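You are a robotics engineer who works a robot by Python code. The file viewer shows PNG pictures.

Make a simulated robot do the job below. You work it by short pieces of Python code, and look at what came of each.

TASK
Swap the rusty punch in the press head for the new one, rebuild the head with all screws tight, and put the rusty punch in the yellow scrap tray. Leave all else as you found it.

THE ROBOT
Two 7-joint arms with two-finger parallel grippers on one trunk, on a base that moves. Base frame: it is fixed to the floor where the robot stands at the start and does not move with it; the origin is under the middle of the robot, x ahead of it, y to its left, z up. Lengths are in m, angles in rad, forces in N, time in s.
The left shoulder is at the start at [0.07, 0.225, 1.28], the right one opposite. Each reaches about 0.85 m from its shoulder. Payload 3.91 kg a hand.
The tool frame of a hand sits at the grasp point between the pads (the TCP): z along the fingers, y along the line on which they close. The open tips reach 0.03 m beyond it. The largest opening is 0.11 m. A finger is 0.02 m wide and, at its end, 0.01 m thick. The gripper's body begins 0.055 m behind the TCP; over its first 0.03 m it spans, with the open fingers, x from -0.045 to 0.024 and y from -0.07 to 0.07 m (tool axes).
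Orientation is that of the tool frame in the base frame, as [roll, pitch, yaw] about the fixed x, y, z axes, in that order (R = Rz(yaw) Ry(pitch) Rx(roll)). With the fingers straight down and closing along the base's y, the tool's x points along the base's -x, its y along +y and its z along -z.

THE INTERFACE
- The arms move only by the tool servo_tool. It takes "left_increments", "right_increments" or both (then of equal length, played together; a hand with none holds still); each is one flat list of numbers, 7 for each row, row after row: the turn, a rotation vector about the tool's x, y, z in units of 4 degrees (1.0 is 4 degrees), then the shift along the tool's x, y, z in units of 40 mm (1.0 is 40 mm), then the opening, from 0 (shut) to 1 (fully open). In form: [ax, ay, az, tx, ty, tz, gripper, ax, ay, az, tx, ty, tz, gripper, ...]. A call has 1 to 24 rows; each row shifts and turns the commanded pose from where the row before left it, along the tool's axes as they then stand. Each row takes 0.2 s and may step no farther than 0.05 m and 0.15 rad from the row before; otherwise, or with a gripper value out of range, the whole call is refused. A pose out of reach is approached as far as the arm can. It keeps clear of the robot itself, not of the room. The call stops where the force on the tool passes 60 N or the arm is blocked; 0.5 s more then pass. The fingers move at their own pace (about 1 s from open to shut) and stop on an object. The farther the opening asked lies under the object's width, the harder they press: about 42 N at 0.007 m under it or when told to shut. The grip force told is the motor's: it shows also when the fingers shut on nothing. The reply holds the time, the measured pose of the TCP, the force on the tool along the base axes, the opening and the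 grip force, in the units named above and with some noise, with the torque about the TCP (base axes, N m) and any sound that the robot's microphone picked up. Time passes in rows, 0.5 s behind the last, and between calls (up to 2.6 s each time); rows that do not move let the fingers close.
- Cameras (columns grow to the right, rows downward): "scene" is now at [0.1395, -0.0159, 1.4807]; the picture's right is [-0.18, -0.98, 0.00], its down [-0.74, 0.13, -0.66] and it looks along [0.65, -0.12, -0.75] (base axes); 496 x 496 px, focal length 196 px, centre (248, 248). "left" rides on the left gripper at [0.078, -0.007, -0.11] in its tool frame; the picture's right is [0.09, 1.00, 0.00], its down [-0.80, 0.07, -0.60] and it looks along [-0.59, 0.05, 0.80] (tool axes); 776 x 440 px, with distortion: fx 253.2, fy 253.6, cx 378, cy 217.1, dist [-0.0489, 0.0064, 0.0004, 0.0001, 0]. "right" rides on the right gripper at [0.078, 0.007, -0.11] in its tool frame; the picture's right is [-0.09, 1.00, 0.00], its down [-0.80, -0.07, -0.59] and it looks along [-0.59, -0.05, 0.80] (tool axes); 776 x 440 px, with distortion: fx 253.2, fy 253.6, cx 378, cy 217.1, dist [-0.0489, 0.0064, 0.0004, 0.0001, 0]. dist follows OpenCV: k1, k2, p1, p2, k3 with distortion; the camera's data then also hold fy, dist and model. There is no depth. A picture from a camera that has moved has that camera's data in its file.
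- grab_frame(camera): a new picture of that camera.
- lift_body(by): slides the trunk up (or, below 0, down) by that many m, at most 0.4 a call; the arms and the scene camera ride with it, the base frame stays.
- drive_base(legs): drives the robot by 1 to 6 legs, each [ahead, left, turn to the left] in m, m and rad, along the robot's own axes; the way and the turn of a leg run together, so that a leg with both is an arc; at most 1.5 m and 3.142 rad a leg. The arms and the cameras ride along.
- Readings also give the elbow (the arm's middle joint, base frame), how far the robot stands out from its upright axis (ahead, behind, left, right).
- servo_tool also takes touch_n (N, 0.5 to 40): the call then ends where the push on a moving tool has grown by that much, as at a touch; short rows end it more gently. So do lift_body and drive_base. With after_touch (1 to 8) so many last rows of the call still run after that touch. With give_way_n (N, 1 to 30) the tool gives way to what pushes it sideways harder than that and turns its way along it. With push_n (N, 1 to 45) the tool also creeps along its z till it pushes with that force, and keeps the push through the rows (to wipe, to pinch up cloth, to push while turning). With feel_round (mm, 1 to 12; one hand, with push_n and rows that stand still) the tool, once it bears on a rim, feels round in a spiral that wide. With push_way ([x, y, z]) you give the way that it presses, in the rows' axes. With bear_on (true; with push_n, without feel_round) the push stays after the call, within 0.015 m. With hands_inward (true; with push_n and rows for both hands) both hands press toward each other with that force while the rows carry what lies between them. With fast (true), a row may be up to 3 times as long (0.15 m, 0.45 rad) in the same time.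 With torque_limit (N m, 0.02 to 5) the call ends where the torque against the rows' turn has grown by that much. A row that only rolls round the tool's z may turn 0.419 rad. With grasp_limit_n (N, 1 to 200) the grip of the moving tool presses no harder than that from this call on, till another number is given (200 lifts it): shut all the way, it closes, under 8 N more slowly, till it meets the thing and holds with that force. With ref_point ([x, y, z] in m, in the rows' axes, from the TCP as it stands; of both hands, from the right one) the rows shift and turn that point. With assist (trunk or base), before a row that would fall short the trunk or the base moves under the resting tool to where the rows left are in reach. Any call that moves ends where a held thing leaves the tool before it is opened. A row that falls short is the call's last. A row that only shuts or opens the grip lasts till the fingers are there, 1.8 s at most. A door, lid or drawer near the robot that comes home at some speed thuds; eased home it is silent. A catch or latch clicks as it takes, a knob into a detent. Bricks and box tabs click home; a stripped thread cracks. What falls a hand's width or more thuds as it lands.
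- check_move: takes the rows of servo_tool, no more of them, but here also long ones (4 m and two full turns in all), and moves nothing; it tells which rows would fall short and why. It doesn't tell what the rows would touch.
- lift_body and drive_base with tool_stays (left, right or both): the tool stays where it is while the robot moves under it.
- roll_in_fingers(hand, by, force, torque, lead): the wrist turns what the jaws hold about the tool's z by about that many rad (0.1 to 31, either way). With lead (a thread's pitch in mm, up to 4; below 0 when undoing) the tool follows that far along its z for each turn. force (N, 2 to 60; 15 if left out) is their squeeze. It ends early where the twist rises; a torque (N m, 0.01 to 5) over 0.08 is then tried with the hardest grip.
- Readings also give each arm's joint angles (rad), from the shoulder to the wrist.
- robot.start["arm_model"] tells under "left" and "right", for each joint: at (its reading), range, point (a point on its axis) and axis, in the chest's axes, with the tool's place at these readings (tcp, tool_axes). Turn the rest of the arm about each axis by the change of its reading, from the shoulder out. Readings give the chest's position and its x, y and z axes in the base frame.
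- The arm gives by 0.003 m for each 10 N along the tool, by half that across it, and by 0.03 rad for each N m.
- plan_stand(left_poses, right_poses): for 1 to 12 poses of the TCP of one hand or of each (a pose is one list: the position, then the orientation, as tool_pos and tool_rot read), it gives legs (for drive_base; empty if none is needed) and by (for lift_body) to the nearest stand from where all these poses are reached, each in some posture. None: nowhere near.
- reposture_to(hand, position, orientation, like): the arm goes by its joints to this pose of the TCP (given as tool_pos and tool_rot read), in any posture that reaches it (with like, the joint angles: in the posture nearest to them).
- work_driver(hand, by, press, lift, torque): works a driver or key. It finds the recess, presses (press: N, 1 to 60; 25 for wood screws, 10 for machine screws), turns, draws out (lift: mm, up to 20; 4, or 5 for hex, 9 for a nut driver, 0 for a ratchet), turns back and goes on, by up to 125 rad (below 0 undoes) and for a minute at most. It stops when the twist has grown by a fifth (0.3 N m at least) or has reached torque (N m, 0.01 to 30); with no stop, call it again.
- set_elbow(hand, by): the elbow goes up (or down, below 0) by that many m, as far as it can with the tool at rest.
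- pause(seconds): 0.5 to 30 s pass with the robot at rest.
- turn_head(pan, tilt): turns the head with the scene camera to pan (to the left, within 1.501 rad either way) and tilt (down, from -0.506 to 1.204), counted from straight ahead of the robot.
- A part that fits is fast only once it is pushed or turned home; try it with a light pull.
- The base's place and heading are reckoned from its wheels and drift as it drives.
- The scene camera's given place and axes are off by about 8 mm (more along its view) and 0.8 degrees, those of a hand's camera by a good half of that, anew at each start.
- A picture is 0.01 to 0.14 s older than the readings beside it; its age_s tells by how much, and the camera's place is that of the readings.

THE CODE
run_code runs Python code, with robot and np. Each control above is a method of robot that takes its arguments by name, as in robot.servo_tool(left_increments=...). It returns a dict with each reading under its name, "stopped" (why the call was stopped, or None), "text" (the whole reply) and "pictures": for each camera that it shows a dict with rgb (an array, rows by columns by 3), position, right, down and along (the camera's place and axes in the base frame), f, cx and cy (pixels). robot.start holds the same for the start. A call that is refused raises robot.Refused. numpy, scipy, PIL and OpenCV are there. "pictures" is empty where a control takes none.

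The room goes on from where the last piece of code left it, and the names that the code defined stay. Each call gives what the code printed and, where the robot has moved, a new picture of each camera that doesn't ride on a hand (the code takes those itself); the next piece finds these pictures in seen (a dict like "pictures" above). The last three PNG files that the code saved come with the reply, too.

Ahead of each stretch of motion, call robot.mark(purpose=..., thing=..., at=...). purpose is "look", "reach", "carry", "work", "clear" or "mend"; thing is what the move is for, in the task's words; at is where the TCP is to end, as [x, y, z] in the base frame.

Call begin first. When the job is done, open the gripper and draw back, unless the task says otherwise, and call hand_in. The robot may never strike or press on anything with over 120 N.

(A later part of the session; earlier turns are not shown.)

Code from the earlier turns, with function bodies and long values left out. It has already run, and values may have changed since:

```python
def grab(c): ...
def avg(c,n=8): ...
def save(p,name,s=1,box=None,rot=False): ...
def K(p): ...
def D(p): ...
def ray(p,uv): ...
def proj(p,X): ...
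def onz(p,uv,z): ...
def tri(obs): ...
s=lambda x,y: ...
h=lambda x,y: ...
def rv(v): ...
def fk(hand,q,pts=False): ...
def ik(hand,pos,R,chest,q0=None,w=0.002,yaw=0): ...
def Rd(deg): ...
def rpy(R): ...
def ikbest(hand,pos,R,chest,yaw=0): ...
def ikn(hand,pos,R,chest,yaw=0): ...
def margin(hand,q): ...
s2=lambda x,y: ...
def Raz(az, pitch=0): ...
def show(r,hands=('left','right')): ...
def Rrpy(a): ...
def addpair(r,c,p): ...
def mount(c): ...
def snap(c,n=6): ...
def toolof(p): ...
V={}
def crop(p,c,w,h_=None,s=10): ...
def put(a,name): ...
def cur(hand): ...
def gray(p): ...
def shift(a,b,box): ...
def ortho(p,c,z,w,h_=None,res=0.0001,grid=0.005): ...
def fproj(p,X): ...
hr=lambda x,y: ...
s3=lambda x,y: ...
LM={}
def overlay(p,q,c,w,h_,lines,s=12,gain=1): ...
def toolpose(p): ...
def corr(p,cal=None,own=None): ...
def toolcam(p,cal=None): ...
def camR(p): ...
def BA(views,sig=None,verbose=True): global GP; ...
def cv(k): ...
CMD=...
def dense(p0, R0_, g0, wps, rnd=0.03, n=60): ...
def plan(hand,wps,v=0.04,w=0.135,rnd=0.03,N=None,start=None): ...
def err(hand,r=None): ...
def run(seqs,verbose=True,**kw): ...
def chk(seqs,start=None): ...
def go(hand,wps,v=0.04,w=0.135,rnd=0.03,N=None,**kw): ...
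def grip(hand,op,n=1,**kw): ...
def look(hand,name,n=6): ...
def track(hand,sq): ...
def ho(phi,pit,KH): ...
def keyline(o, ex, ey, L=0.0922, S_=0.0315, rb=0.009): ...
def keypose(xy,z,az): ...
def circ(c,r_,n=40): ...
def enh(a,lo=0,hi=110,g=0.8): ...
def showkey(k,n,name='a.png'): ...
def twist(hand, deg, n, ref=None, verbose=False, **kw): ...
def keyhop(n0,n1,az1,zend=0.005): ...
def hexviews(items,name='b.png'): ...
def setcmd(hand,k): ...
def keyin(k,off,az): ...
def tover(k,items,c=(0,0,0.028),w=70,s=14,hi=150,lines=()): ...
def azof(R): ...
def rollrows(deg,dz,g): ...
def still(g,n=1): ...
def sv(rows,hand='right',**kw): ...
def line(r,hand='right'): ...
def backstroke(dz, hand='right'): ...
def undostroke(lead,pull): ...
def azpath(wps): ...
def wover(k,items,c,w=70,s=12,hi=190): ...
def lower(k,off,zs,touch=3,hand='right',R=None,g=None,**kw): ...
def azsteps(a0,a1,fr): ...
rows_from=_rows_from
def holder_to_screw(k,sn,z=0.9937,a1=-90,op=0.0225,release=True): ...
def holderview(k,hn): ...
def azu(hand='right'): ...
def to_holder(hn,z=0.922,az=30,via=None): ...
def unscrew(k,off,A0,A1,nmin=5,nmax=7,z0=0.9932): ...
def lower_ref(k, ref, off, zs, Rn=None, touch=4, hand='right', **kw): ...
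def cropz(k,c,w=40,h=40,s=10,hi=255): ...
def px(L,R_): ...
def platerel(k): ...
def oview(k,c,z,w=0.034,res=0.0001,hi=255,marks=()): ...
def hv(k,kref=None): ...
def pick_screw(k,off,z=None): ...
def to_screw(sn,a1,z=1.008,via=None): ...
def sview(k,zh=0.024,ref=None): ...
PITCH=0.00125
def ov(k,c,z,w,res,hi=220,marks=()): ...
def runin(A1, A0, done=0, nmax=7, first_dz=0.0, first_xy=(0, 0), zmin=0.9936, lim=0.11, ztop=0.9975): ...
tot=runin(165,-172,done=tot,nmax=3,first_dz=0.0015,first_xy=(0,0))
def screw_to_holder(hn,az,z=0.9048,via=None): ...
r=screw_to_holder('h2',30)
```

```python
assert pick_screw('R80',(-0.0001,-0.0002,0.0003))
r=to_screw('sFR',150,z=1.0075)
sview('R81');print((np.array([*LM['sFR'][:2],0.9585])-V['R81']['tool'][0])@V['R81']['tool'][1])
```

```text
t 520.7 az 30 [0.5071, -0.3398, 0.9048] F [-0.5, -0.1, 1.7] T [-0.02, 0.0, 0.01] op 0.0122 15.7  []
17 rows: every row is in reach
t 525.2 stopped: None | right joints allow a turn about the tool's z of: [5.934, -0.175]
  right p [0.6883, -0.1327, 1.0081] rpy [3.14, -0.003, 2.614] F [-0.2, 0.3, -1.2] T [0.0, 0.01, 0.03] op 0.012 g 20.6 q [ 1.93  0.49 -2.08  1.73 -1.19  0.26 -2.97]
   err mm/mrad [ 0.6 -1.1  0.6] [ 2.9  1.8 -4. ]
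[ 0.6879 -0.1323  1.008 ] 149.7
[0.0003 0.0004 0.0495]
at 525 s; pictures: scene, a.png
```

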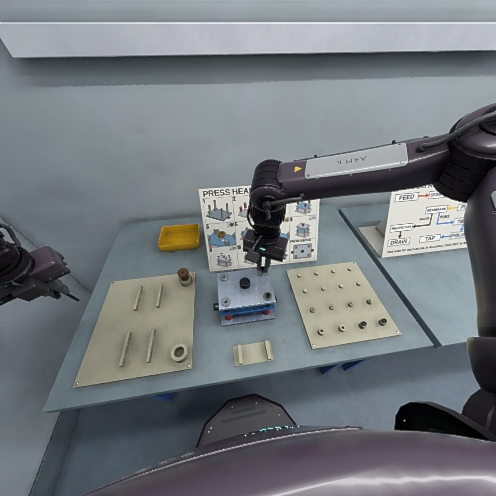

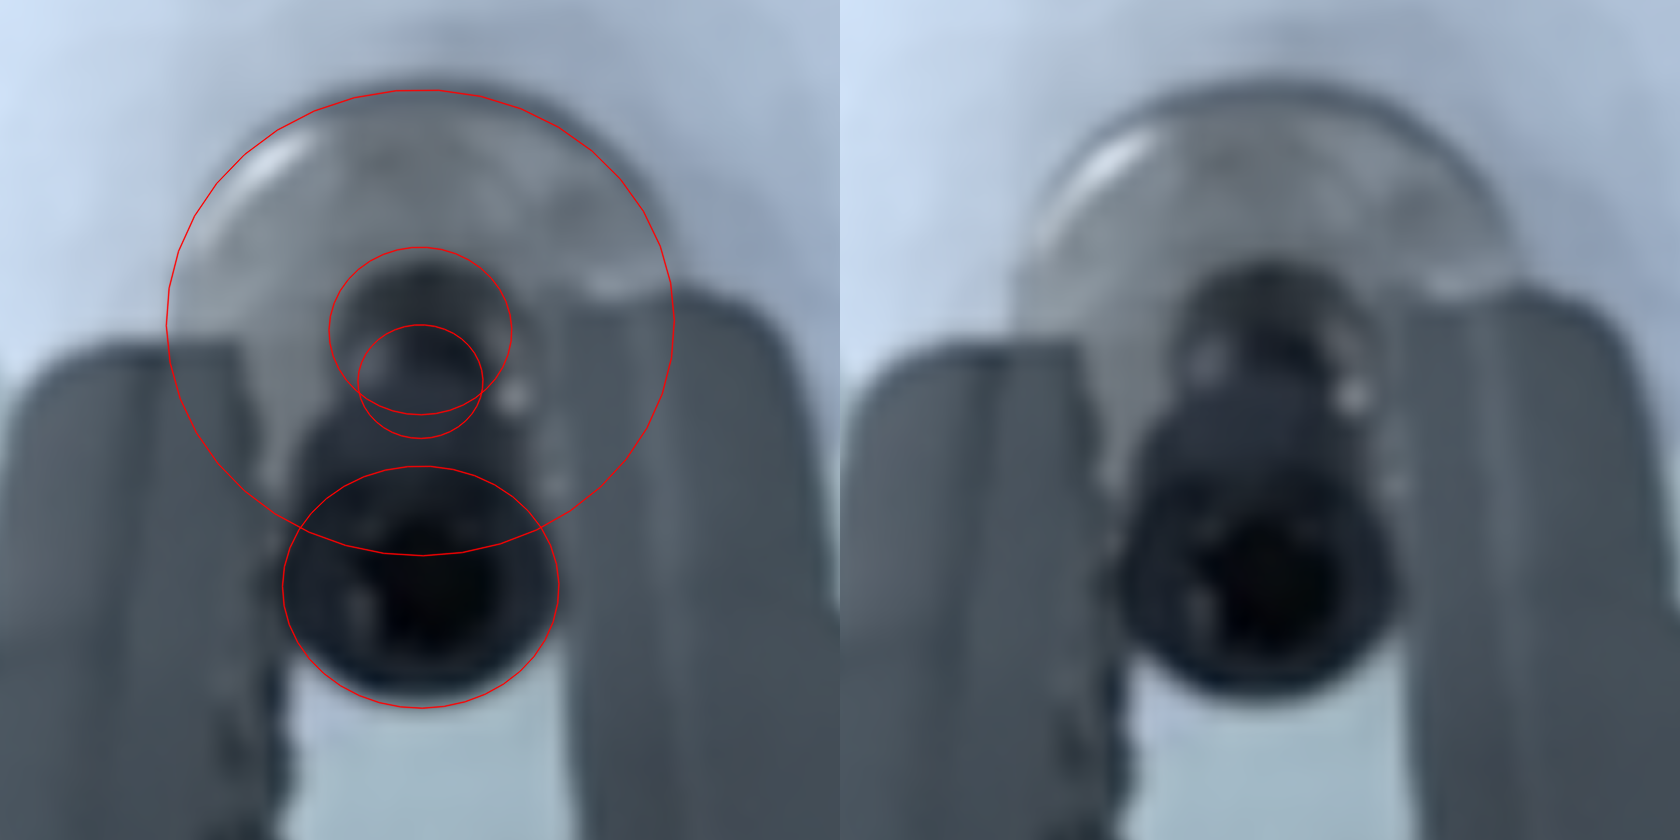

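```python
robot.mark(purpose='carry',thing='screw into its hole',at=[0.6877,-0.1316,0.997])
ZS=[1.0065,1.005,1.0035,1.002,1.0005,0.9995,0.9985,0.9975,0.9965,0.9955,0.9945,0.9935]
r=lower('R81',(0.0001,-0.0003),ZS,touch=3)
sview('R82')
```

```text
t 527.1 az 150 [0.6886, -0.1318, 0.9992] F [0.9, 2.6, 0.7] T [0.02, 0.0, 0.03] op 0.012 20.7 stopped in row 7 (right hand): the force on the tool changed by as much as was asked; the  []
[ 0.6887 -0.1321  0.9992] 149.8
at 527 s; pictures: scene, a.png
```

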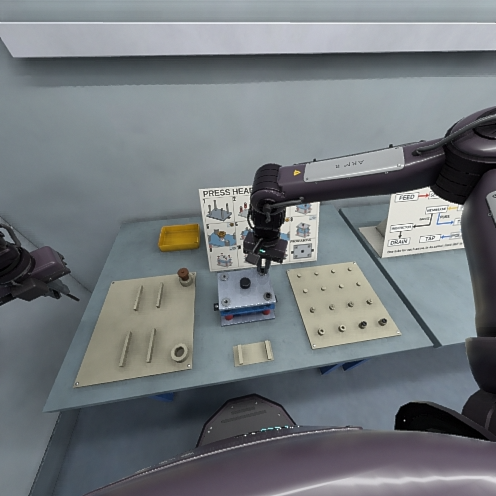

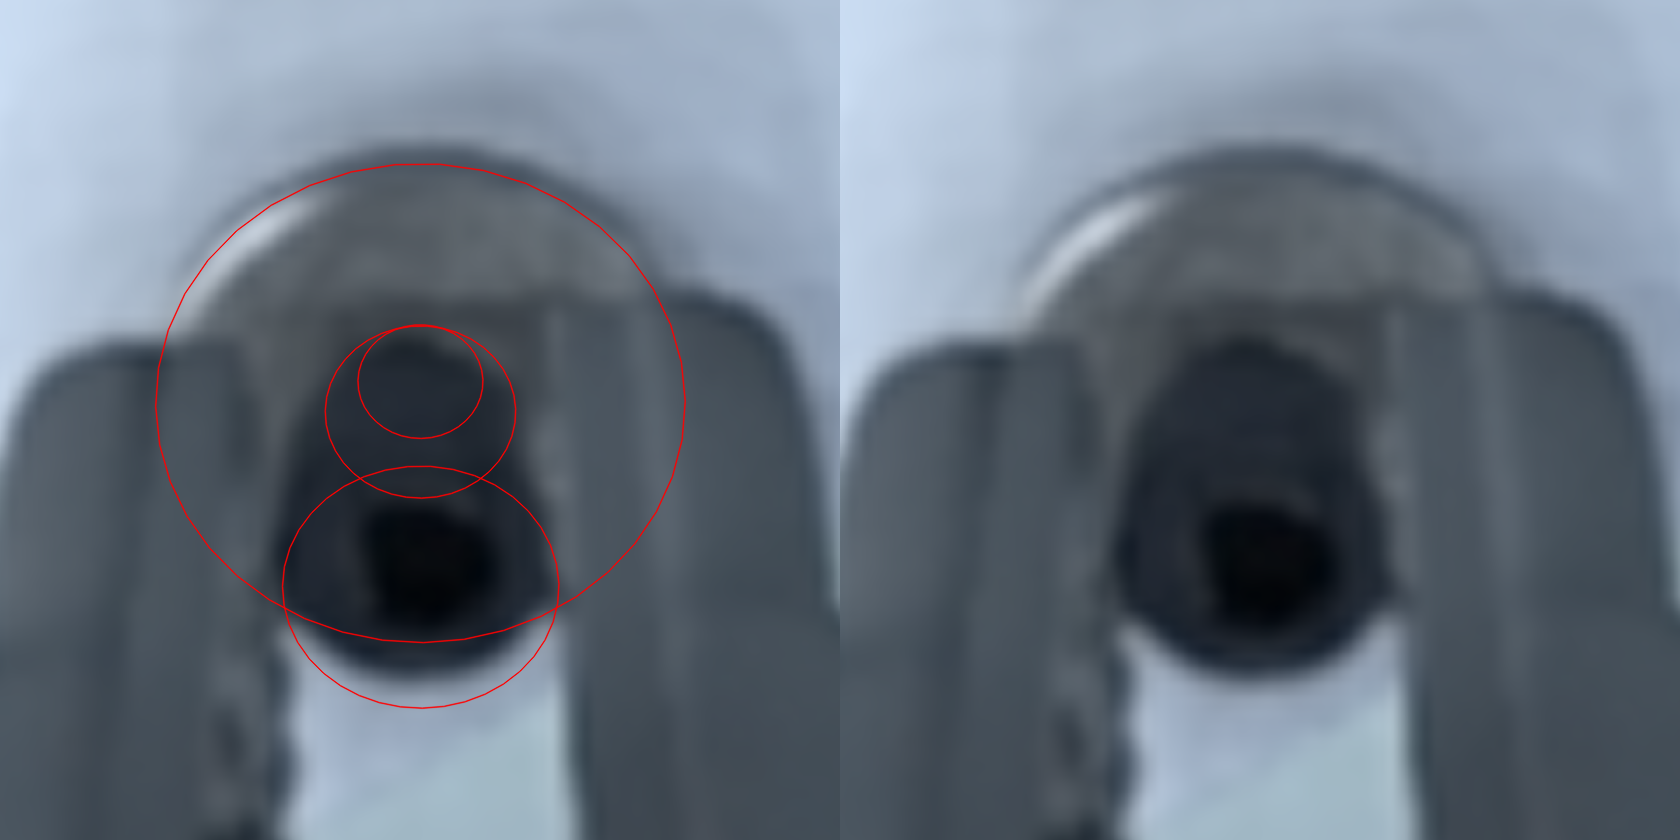

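```python
def startscrew(k,off,A0):
    setcmd('right',k);p,R=CMD['right'];a=azu()
    robot.mark(purpose='work',thing='screw',at=[p[0],p[1],0.9935])
    rows=rows_from(p,R,[(p+R@np.array(off),Raz(a),0)])+rollrows(A0-a,-PITCH*(a-A0)/360,0)+[0,0,0,0,0,-0.002/0.04,0]+still(0,3)
    r=sv(rows);line(r);return a-azu(),r['right_force'][2]<-1.8 and not r['stopped']
tot,ok=startscrew('R82',(0.0003,0.0008,0.0004),-188)
print(tot,ok)
if ok: tot=runin(152,-188,done=tot,nmax=3,first_dz=-0.0025)
sview('R83')
```

```text
t 531.4 az 172 [0.6882, -0.13, 0.998] F [-0.2, 1.5, -3.7] T [0.05, -0.01, 0.02] op 0.012 20.5  []
337.6584884598649 True
tot 678 zb 0.9963 t 541.4 az 172 [0.6884, -0.1298, 0.9953] F [-0.6, -0.2, 2.5] T [-0.06, 0.0, -0.01] op 0.0123 19.2  []
tot 1018 zb 0.9951 t 550.6 az 172 [0.688, -0.1311, 0.9951] F [0.2, -0.5, 2.0] T [0.06, -0.01, -0.03] op 0.0116 17.3  []
tot 1358 zb 0.9933 t 559.7 az 172 [0.6878, -0.1314, 0.9929] F [-0.3, -1.1, 2.7] T [0.0, 0.04, -0.01] op 0.0119 20.9  []
[ 0.6877 -0.132   0.9933] 172.2
at 560 s; pictures: scene, a.png
```

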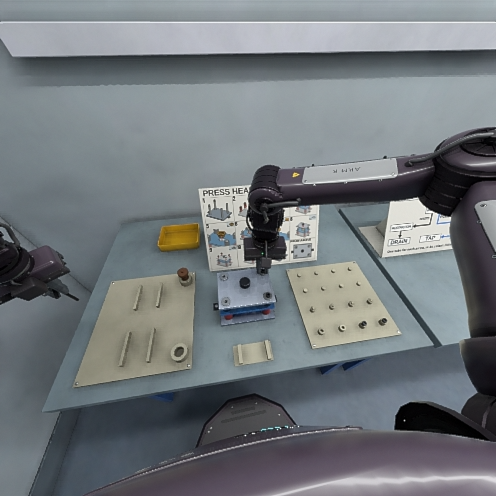

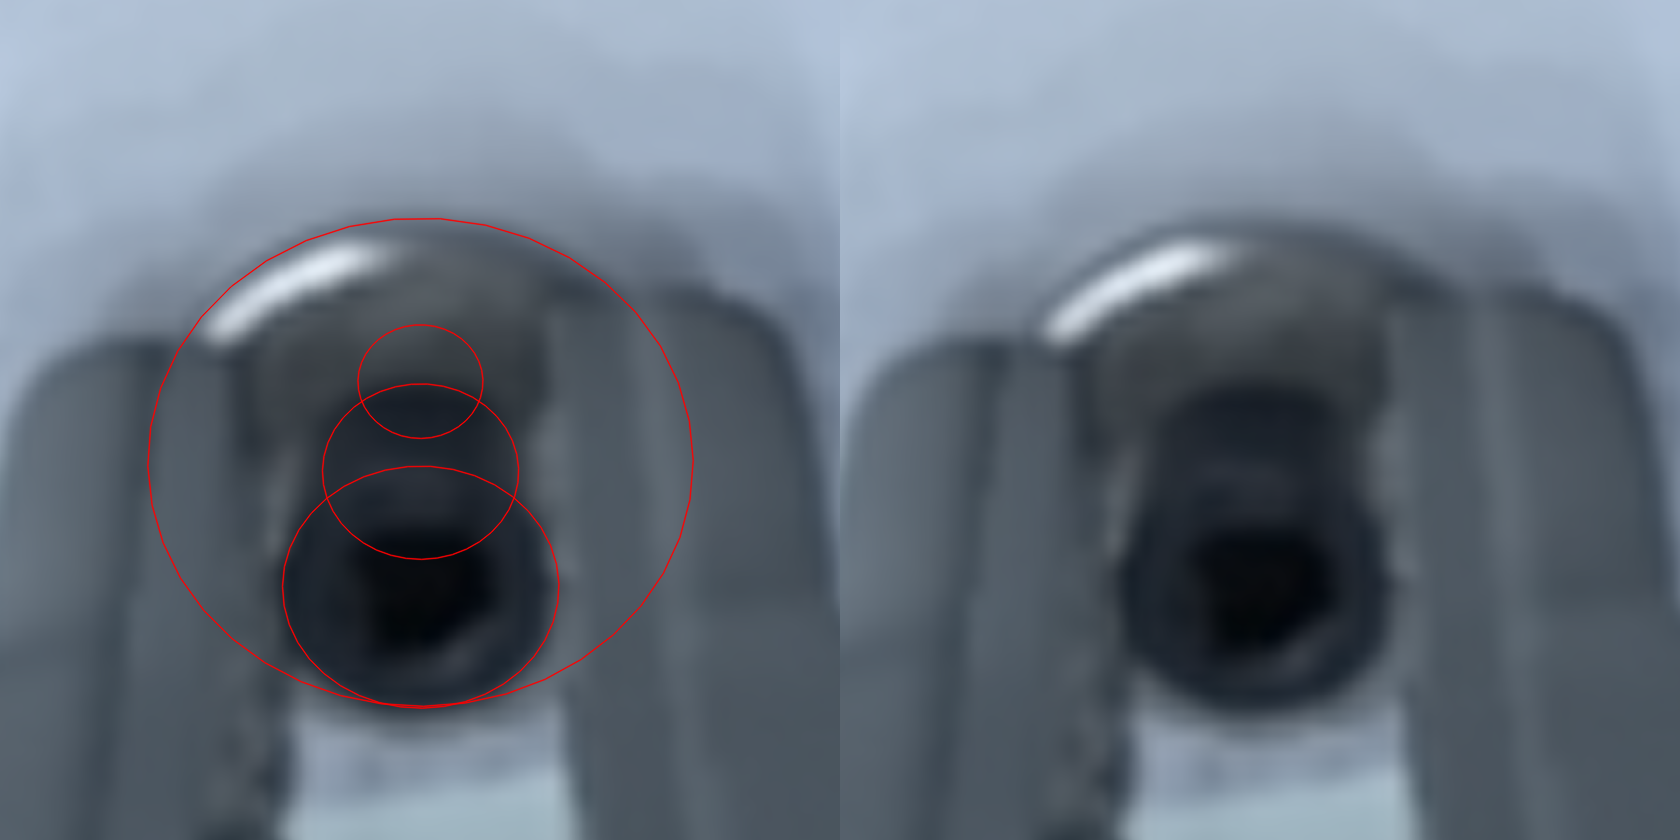

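```python
tot=runin(152,-188,done=tot,nmax=3,first_dz=0.0015,lim=0.12)
sview('R84')
```

```text
tot 1698 zb 0.9935 t 568.8 az 172 [0.6887, -0.13, 0.9921] F [0.9, -1.2, 3.0] T [0.02, -0.02, -0.04] op 0.0121 18.1  []
tot 1786 zb 0.995 t 576.0 az 65 [0.688, -0.1299, 0.9956] F [-0.5, 0.4, 2.1] T [-0.03, 0.02, -0.07] op 0.0108 19.2 stopped in row 6 (right hand): the torque grew by the amount asked; the commanded pose is  []
[ 0.6869 -0.1313  0.9954] 64.9
at 576 s; pictures: scene, a.png
```

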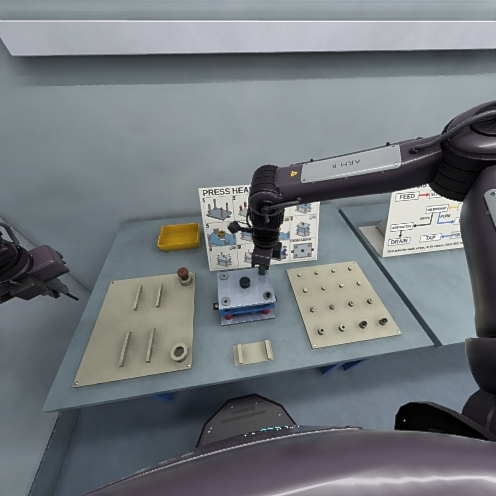

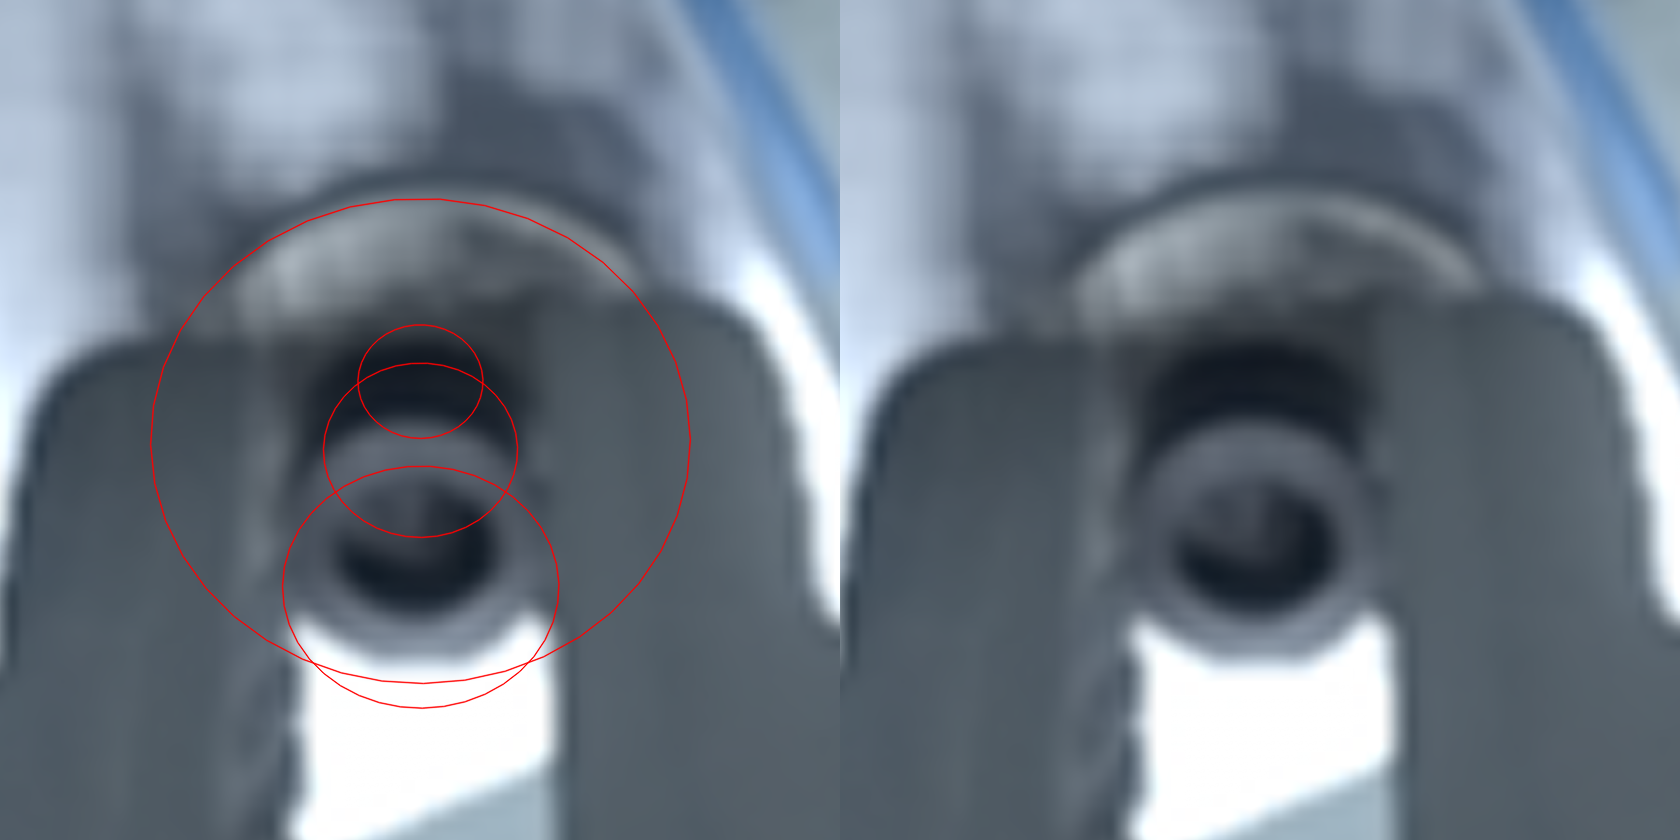

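```python
r=sv(rollrows(-25,0,0)+still(0,3));line(r)
if r['right_wrist_torque'][2]>0.05:
    look('right','R85',6);setcmd('right','R85')
    r=screw_to_holder('h3',40)
    hv('R86','R36')
```

```text
t 577.3 az 40 [0.6878, -0.1298, 0.9956] F [-3.4, 1.4, 1.0] T [0.01, 0.06, 0.07] op 0.0109 20.0  []
13 rows: every row is in reach
t 583.9 stopped: None | right joints allow a turn about the tool's z of: [4.712, -1.047]
  right p [0.5047, -0.405, 0.9034] rpy [-3.14, 0.002, 0.701] F [0.0, -0.1, 0.1] T [-0.04, 0.03, -0.03] op 0.022 g 0.2 q [ 1.98  1.65 -2.39  2.1  -1.23 -0.23 -1.85]
   err mm/mrad [-0.2  0.3 -1.4] [-0.1  2.6  2.9]
[ 0.5041 -0.4056  0.904 ]
at 584 s; pictures: scene, a.png
```

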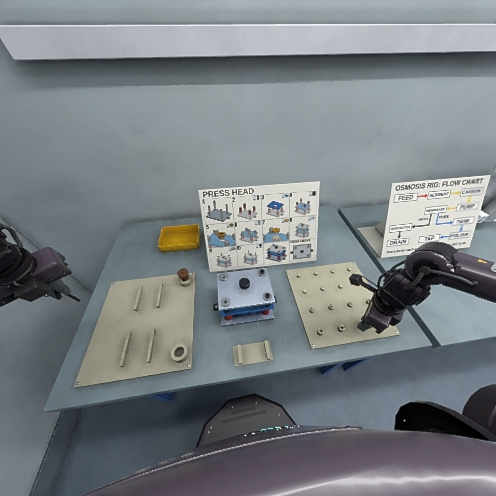

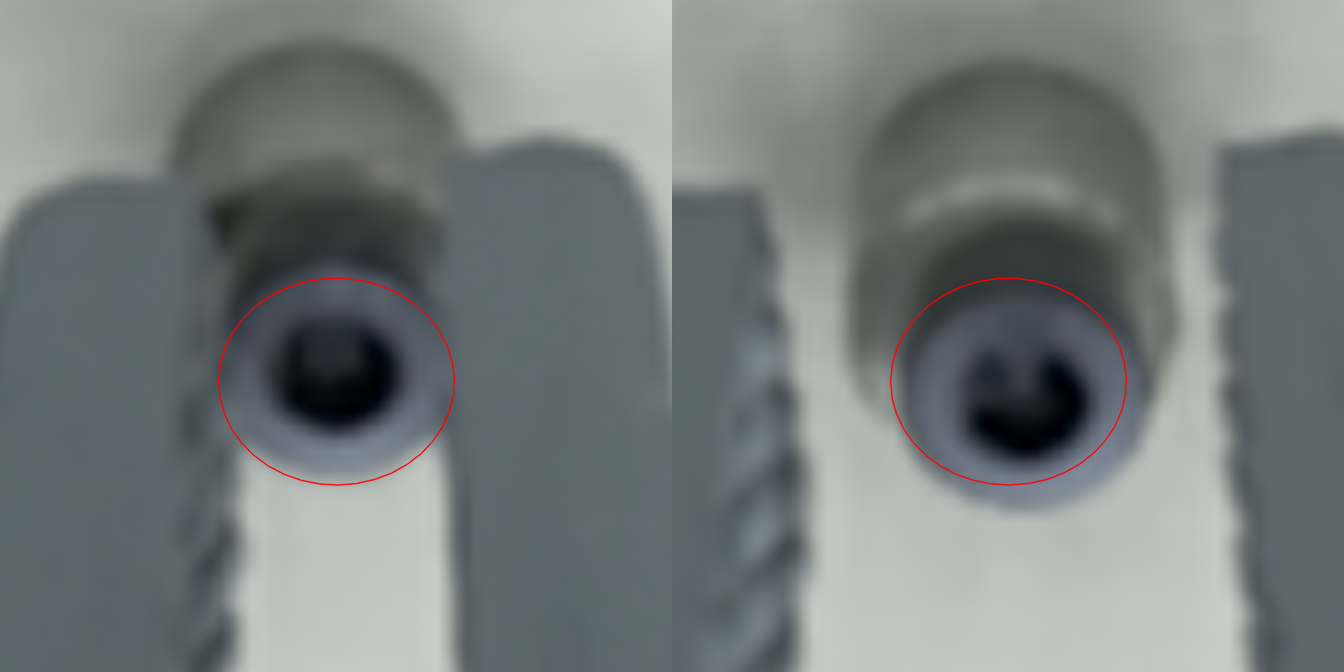

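```python
assert pick_screw('R86',(0.0,0.0006,-0.0004))
r=to_screw('sNL',172,z=1.0075,via=[0.585,-0.11,1.038])
sview('R87');print((np.array([*LM['sNL'][:2],0.9585])-V['R87']['tool'][0])@V['R87']['tool'][1])
```

```text
t 585.8 az 40 [0.5049, -0.4059, 0.9039] F [0.2, 0.0, 2.4] T [0.0, 0.03, -0.05] op 0.0116 17.6  []
19 rows: every row is in reach
t 590.6 stopped: None | right joints allow a turn about the tool's z of: [5.934, -0.349]
  right p [0.6102, -0.0077, 1.0079] rpy [3.14, 0.003, 2.993] F [0.6, -0.8, -0.9] T [0.01, 0.0, 0.0] op 0.0116 g 18.0 q [ 1.94  0.19 -1.99  1.84 -1.14  0.25 -2.94]
   err mm/mrad [1.7 0.1 0.4] [ 1.1 -3.2 -9. ]
[ 0.6099 -0.0082  1.0073] 171.4
[0.0016 0.0001 0.0487]
at 591 s; pictures: scene, a.png
```

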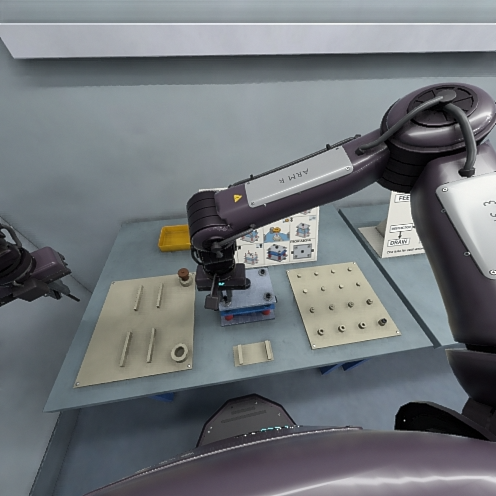

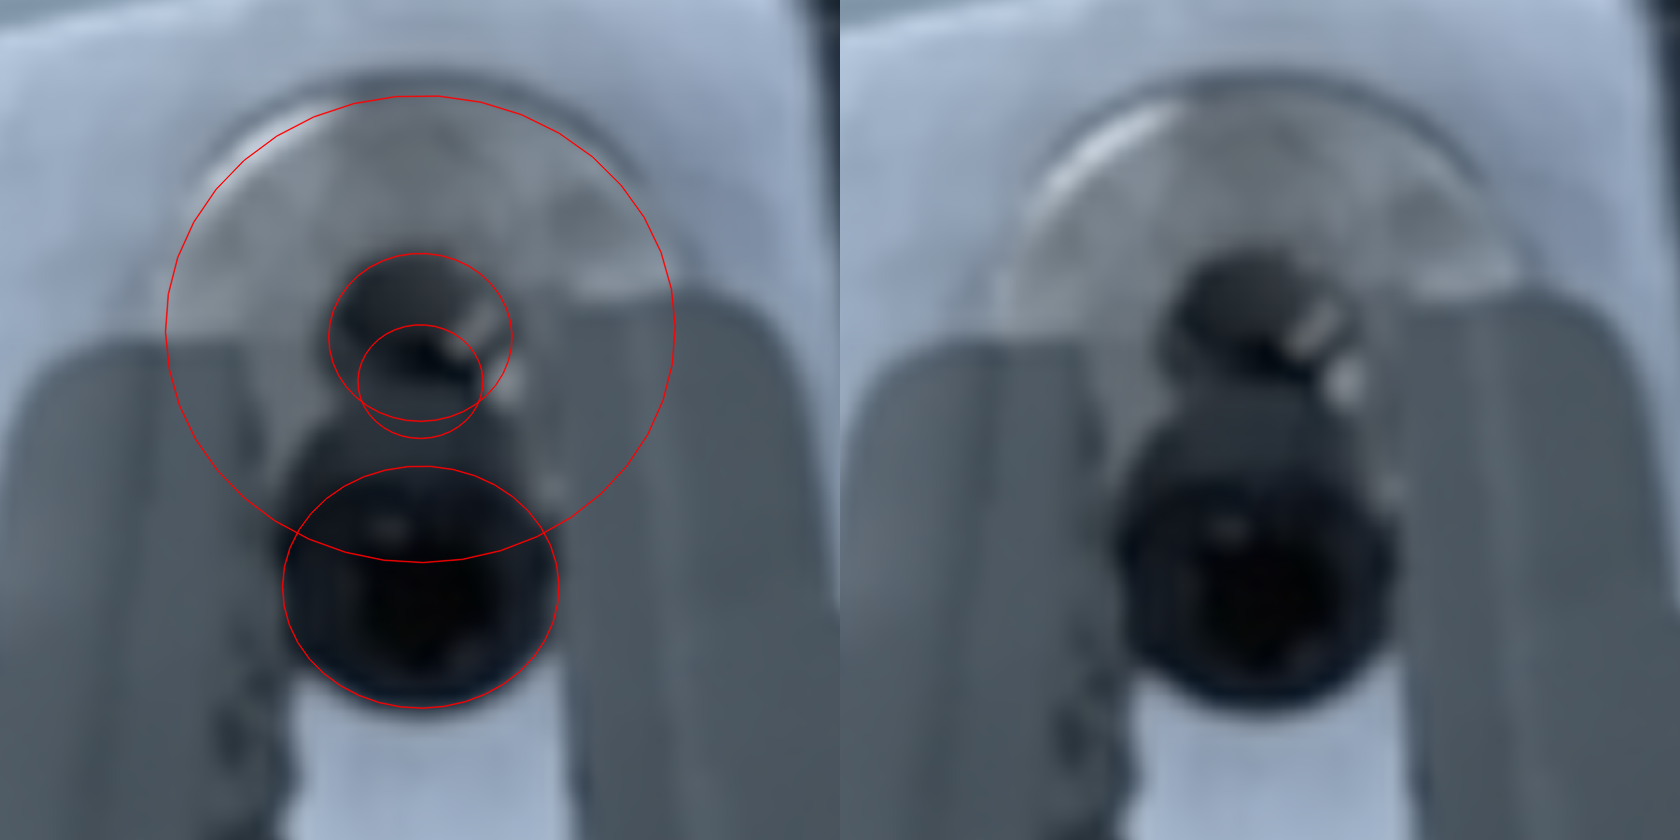

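```python
robot.mark(purpose='carry',thing='screw into its hole',at=[0.6085,-0.0078,0.997])
r=lower('R87',(0.0012,-0.0001),ZS,touch=3)
sview('R88')
```

```text
t 593.1 az 171 [0.6098, -0.0081, 0.9976] F [0.1, -0.3, 1.2] T [0.01, 0.0, 0.01] op 0.0115 17.1 stopped in row 10 (right hand): the force on the tool changed by as much as was asked; the []
[ 0.6096 -0.0082  0.9976] 171.5
at 593 s; pictures: scene, a.png
```

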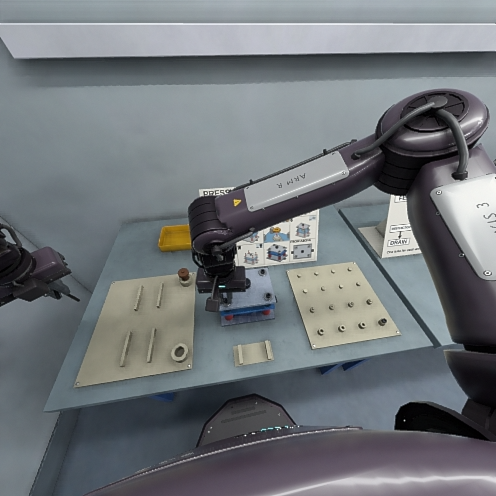

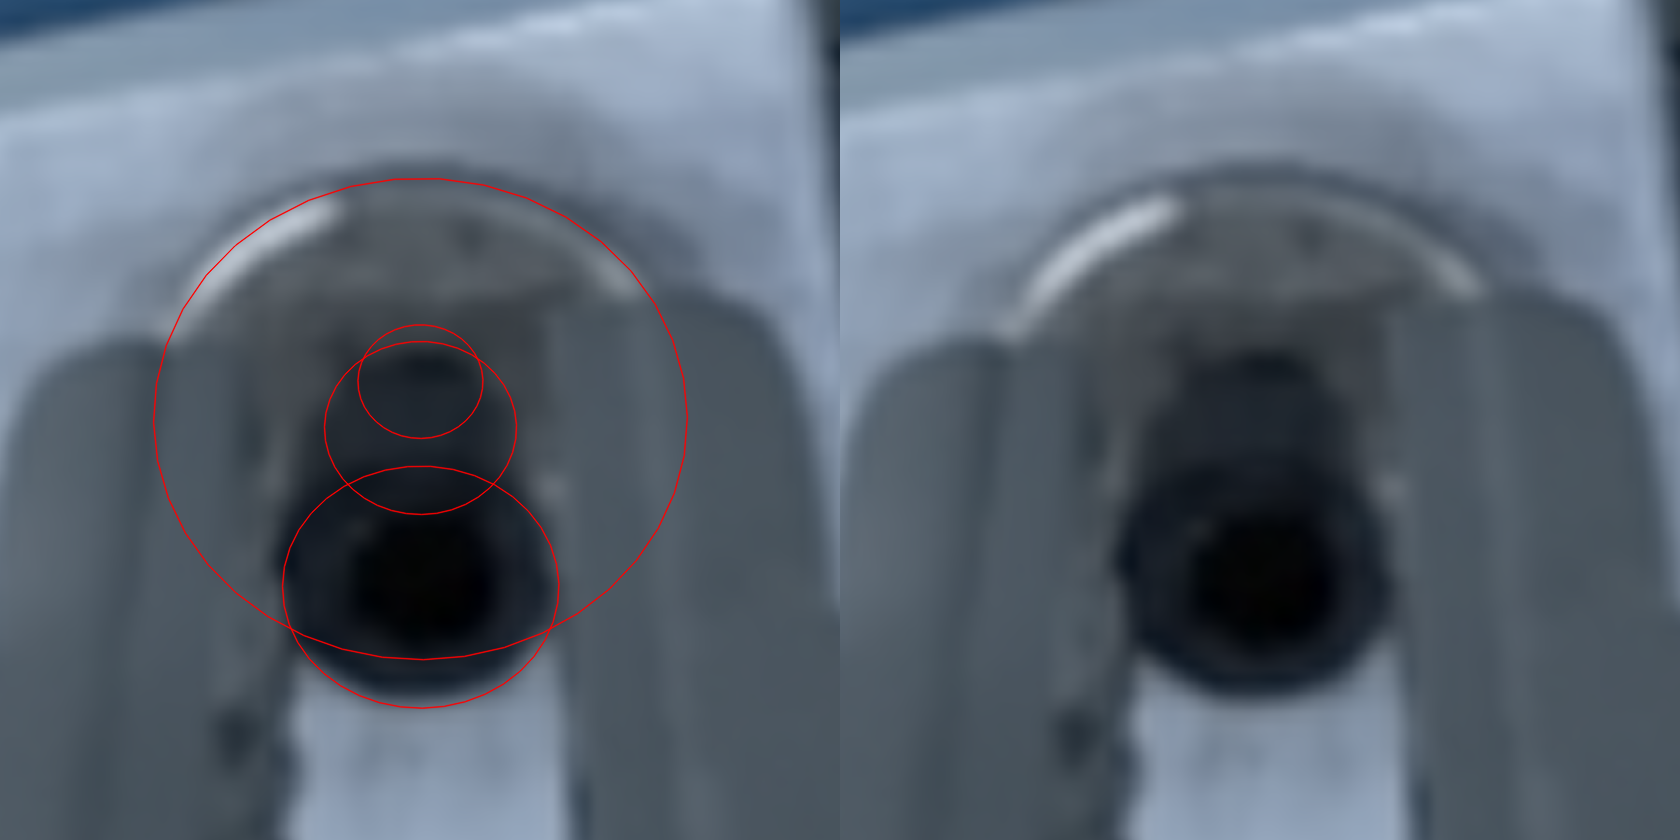

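```python
tot,ok=startscrew('R88',(0.0003,0.0,0.0003),-160)
print(tot,ok)
if ok: tot=runin(182,-160,done=tot,nmax=6,first_dz=-0.002,lim=0.12,zmin=0.9938)
sview('R89')
```

```text
t 597.3 az -160 [0.6079, -0.0076, 0.9978] F [1.3, 2.9, -4.8] T [0.06, -0.03, 0.01] op 0.0115 17.1  []
331.6987634934596 True
tot 674 zb 0.9966 t 606.9 az -160 [0.6087, -0.0082, 0.9973] F [-1.1, 2.3, 3.0] T [0.04, 0.0, 0.01] op 0.012 18.0  []
tot 1017 zb 0.9938 t 616.2 az -160 [0.6092, -0.0074, 0.9938] F [-2.6, 3.0, 1.4] T [0.05, 0.04, -0.01] op 0.0121 19.1  []
tot 1359 zb 0.9951 t 626.4 az -160 [0.6088, -0.0078, 0.9931] F [0.8, 2.3, 2.3] T [0.04, -0.07, -0.01] op 0.0121 17.7  []
tot 1701 zb 0.9956 t 635.1 az -160 [0.6088, -0.008, 0.9934] F [-0.7, 2.5, 2.8] T [0.02, -0.01, 0.0] op 0.0121 17.8  []
tot 1813 zb 0.9941 t 643.6 az 71 [0.6091, -0.0075, 0.9948] F [-0.3, 0.8, -1.0] T [-0.01, 0.0, -0.07] op 0.0108 18.7 stopped in row 7 (right hand): the torque grew by the amount asked; the commanded pose is  []
[ 0.6092 -0.0083  0.995 ] 70.7
at 644 s; pictures: scene, a.png
```

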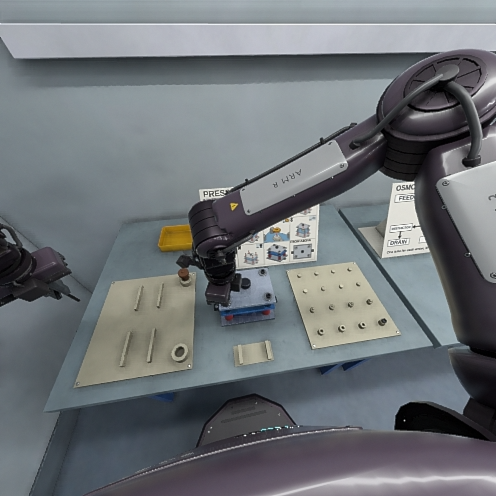

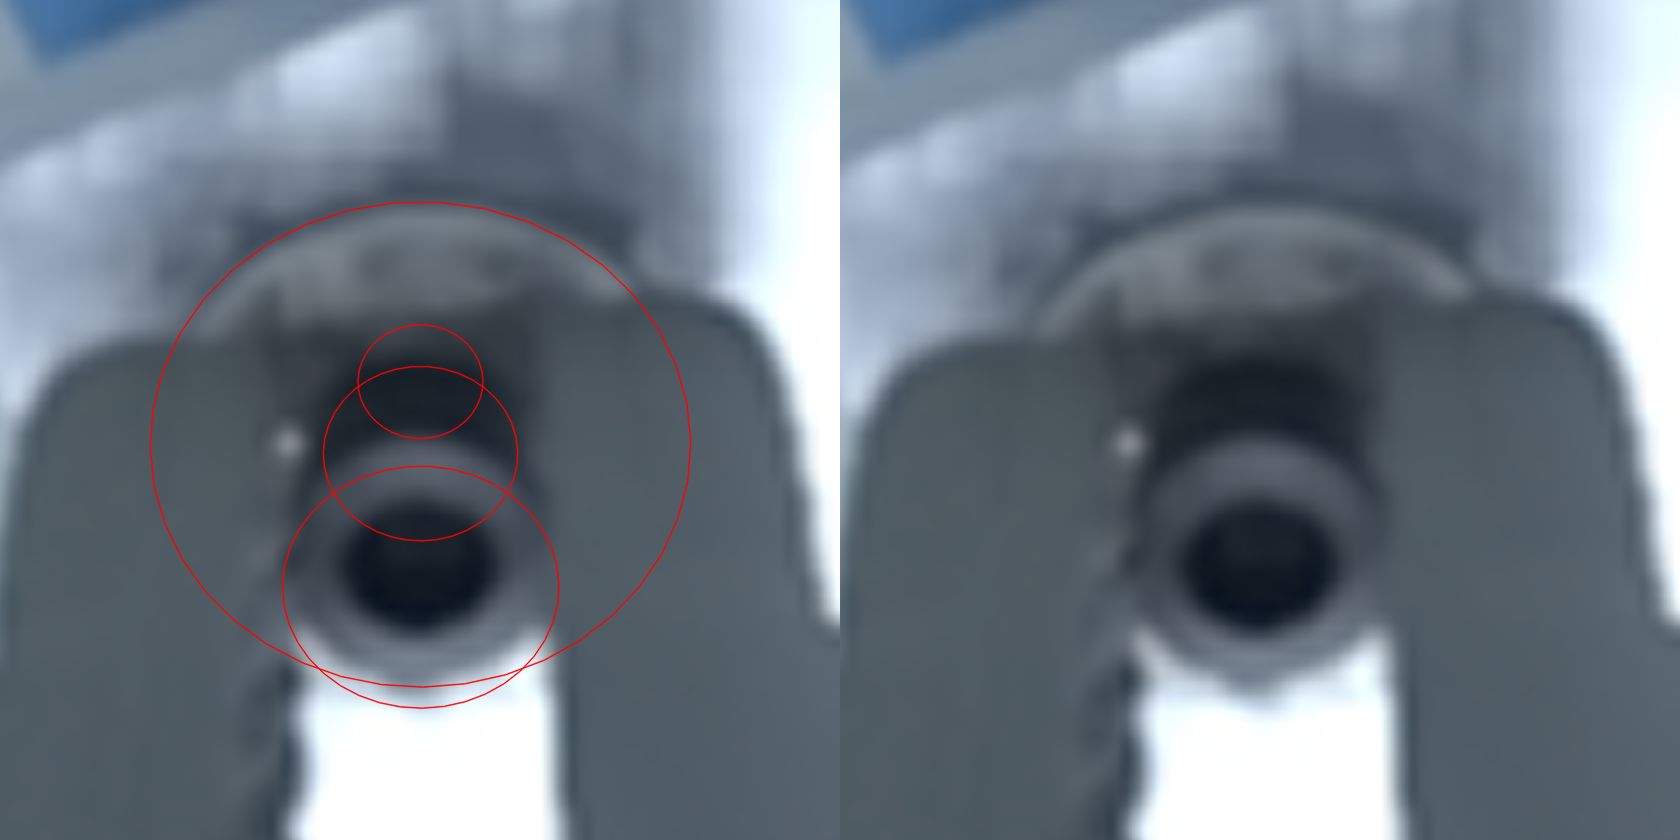

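```python
setcmd('right','R89')
r=screw_to_holder('h4',30,via=[0.585,-0.11,1.028])
hv('R90','R40')
```

```text
16 rows: every row is in reach
t 649.1 stopped: None | right joints allow a turn about the tool's z of: [4.887, -1.047]
  right p [0.5028, -0.4709, 0.9025] rpy [-3.136, -0.001, 0.525] F [0.0, -0.1, 0.1] T [0.0, 0.01, 0.02] op 0.0217 g 0.0 q [ 1.67  1.73 -2.07  1.95 -1.21 -0.16 -1.9 ]
   err mm/mrad [ 0.7  1.3 -2.3] [5.3 1.9 1.4]
[ 0.5026 -0.4709  0.9026]
at 649 s; pictures: scene, a.png
```

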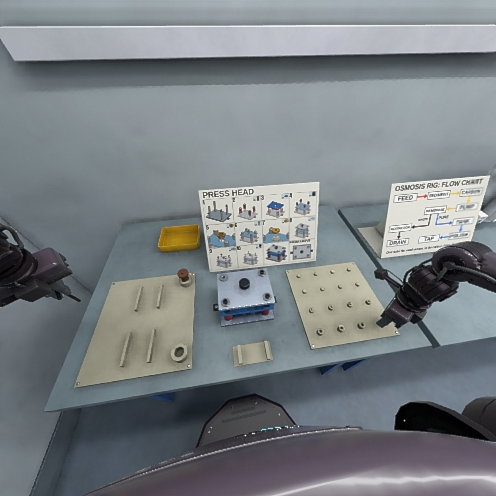

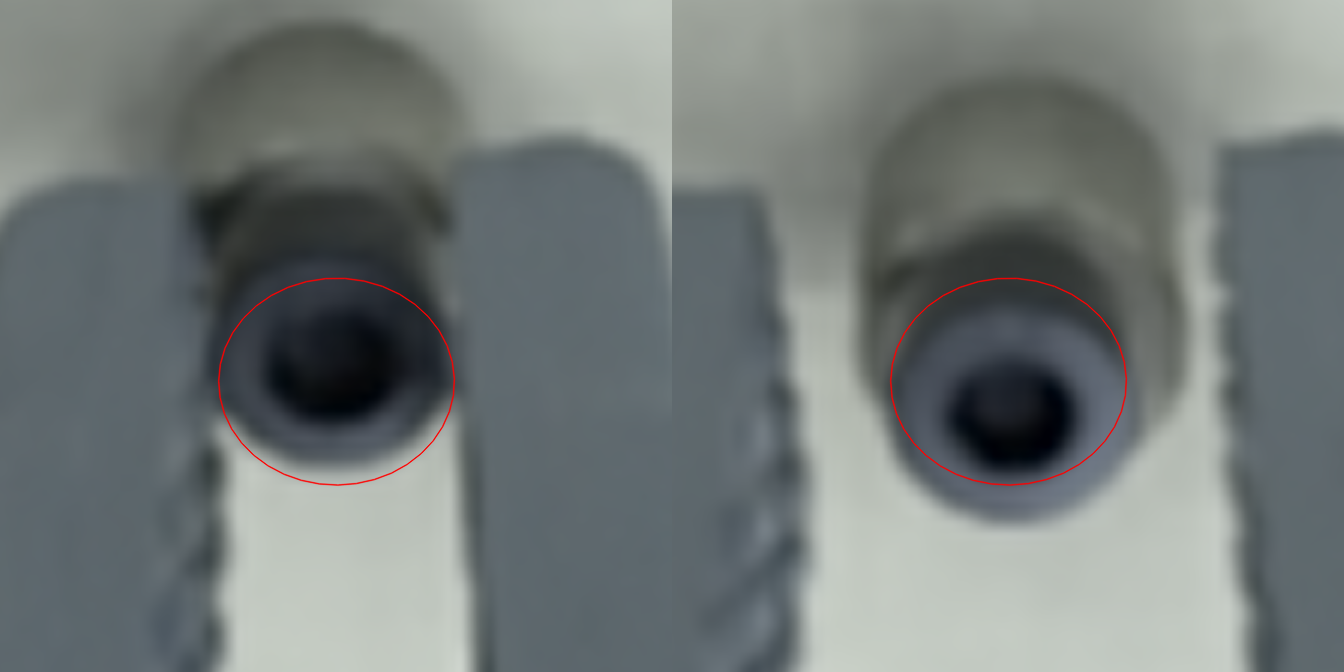

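```python
assert pick_screw('R90',(-0.0004,0.0003,-0.0016))
r=to_screw('sFL',165,z=1.0075,via=[0.695,-0.13,1.045])
sview('R91');print((np.array([*LM['sFL'][:2],0.9585])-V['R91']['tool'][0])@V['R91']['tool'][1])
```

```text
t 650.6 az 30 [0.5027, -0.4709, 0.9056] F [-0.3, -1.1, 0.3] T [0.03, 0.01, -0.02] op 0.0123 19.2  []
20 rows: every row is in reach
t 655.8 stopped: None | right joints allow a turn about the tool's z of: [6.109, -0.349]
  right p [0.6914, -0.0125, 1.0073] rpy [-3.139, 0.002, 2.878] F [0.5, 0.2, -0.5] T [-0.01, -0.03, -0.01] op 0.0123 g 19.7 q [ 1.98  0.09 -2.15  1.54 -1.04  0.42 -3.  ]
   err mm/mrad [-1.4 -1.3 -0.2] [-3.  -1.3 -1.8]
[ 0.6916 -0.0125  1.0078] 164.9
[-0.0006  0.0017  0.0493]
at 656 s; pictures: scene, a.png
```

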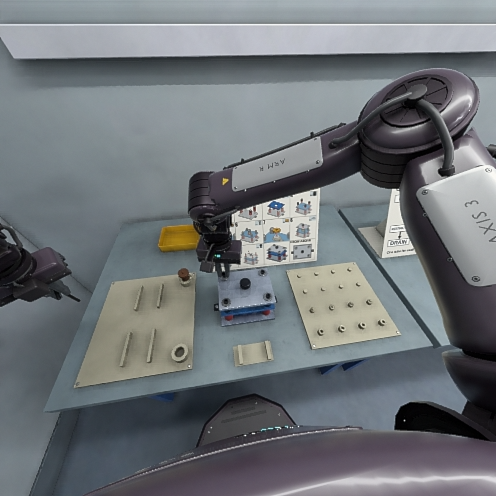

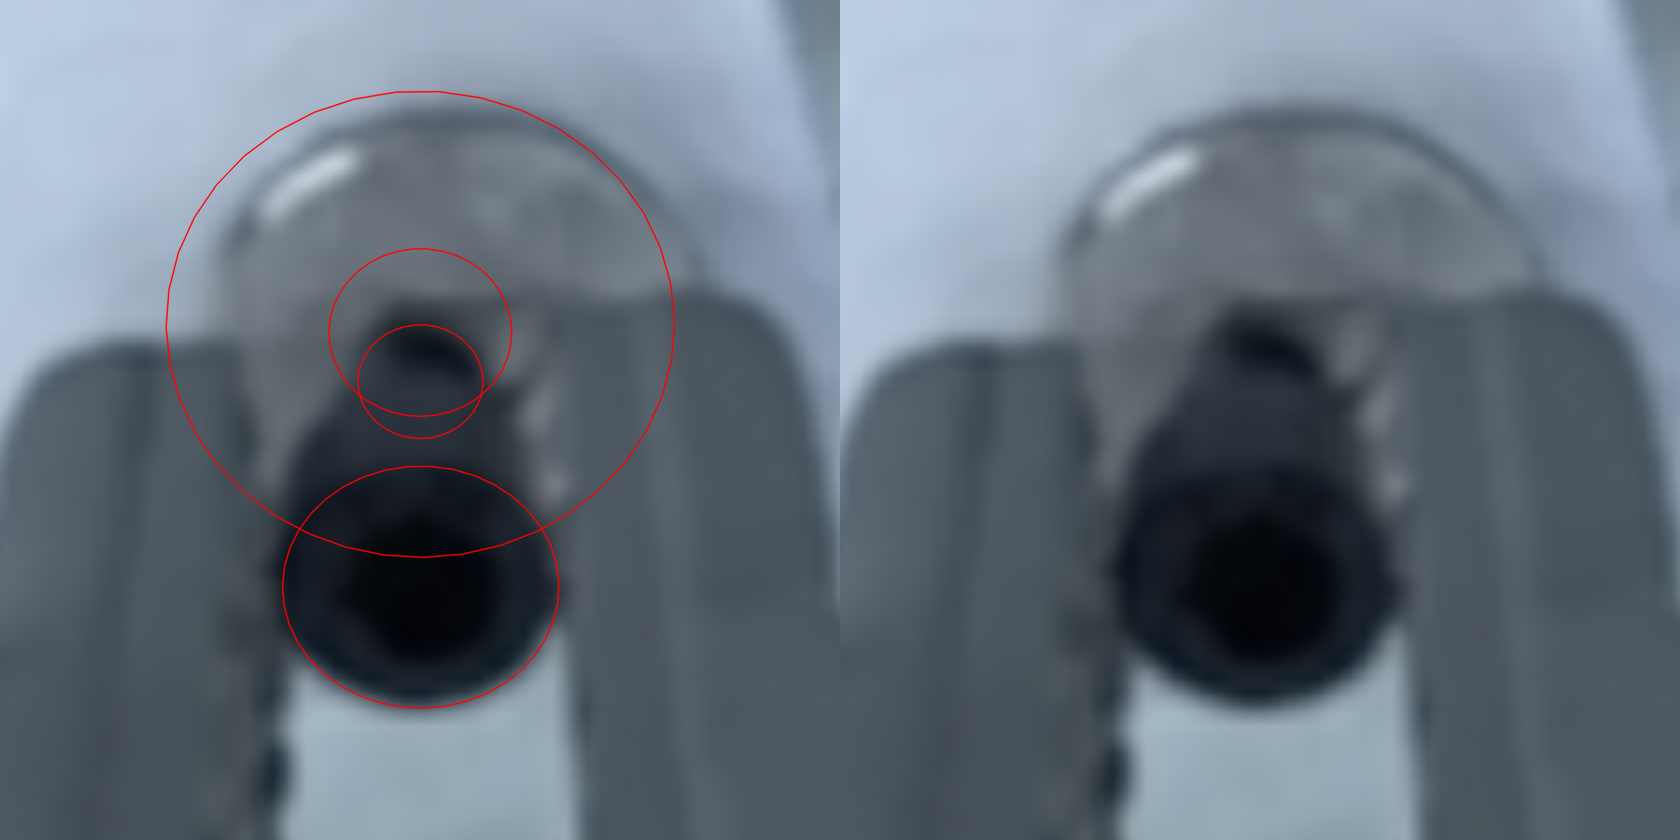

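```python
robot.mark(purpose='carry',thing='screw into its hole',at=[0.6928,-0.0112,0.997])
r=lower('R91',(-0.0012,0.0021),[1.0072]+ZS,touch=3)
sview('R92')
```

```text
t 657.9 az 165 [0.6911, -0.0115, 0.9998] F [0.5, 0.0, -0.1] T [-0.03, -0.01, 0.0] op 0.0121 18.9 stopped in row 8 (right hand): the force on the tool changed by as much as was asked; the  []
[ 0.6922 -0.0111  0.9998] 164.9
at 658 s; pictures: scene, a.png
```

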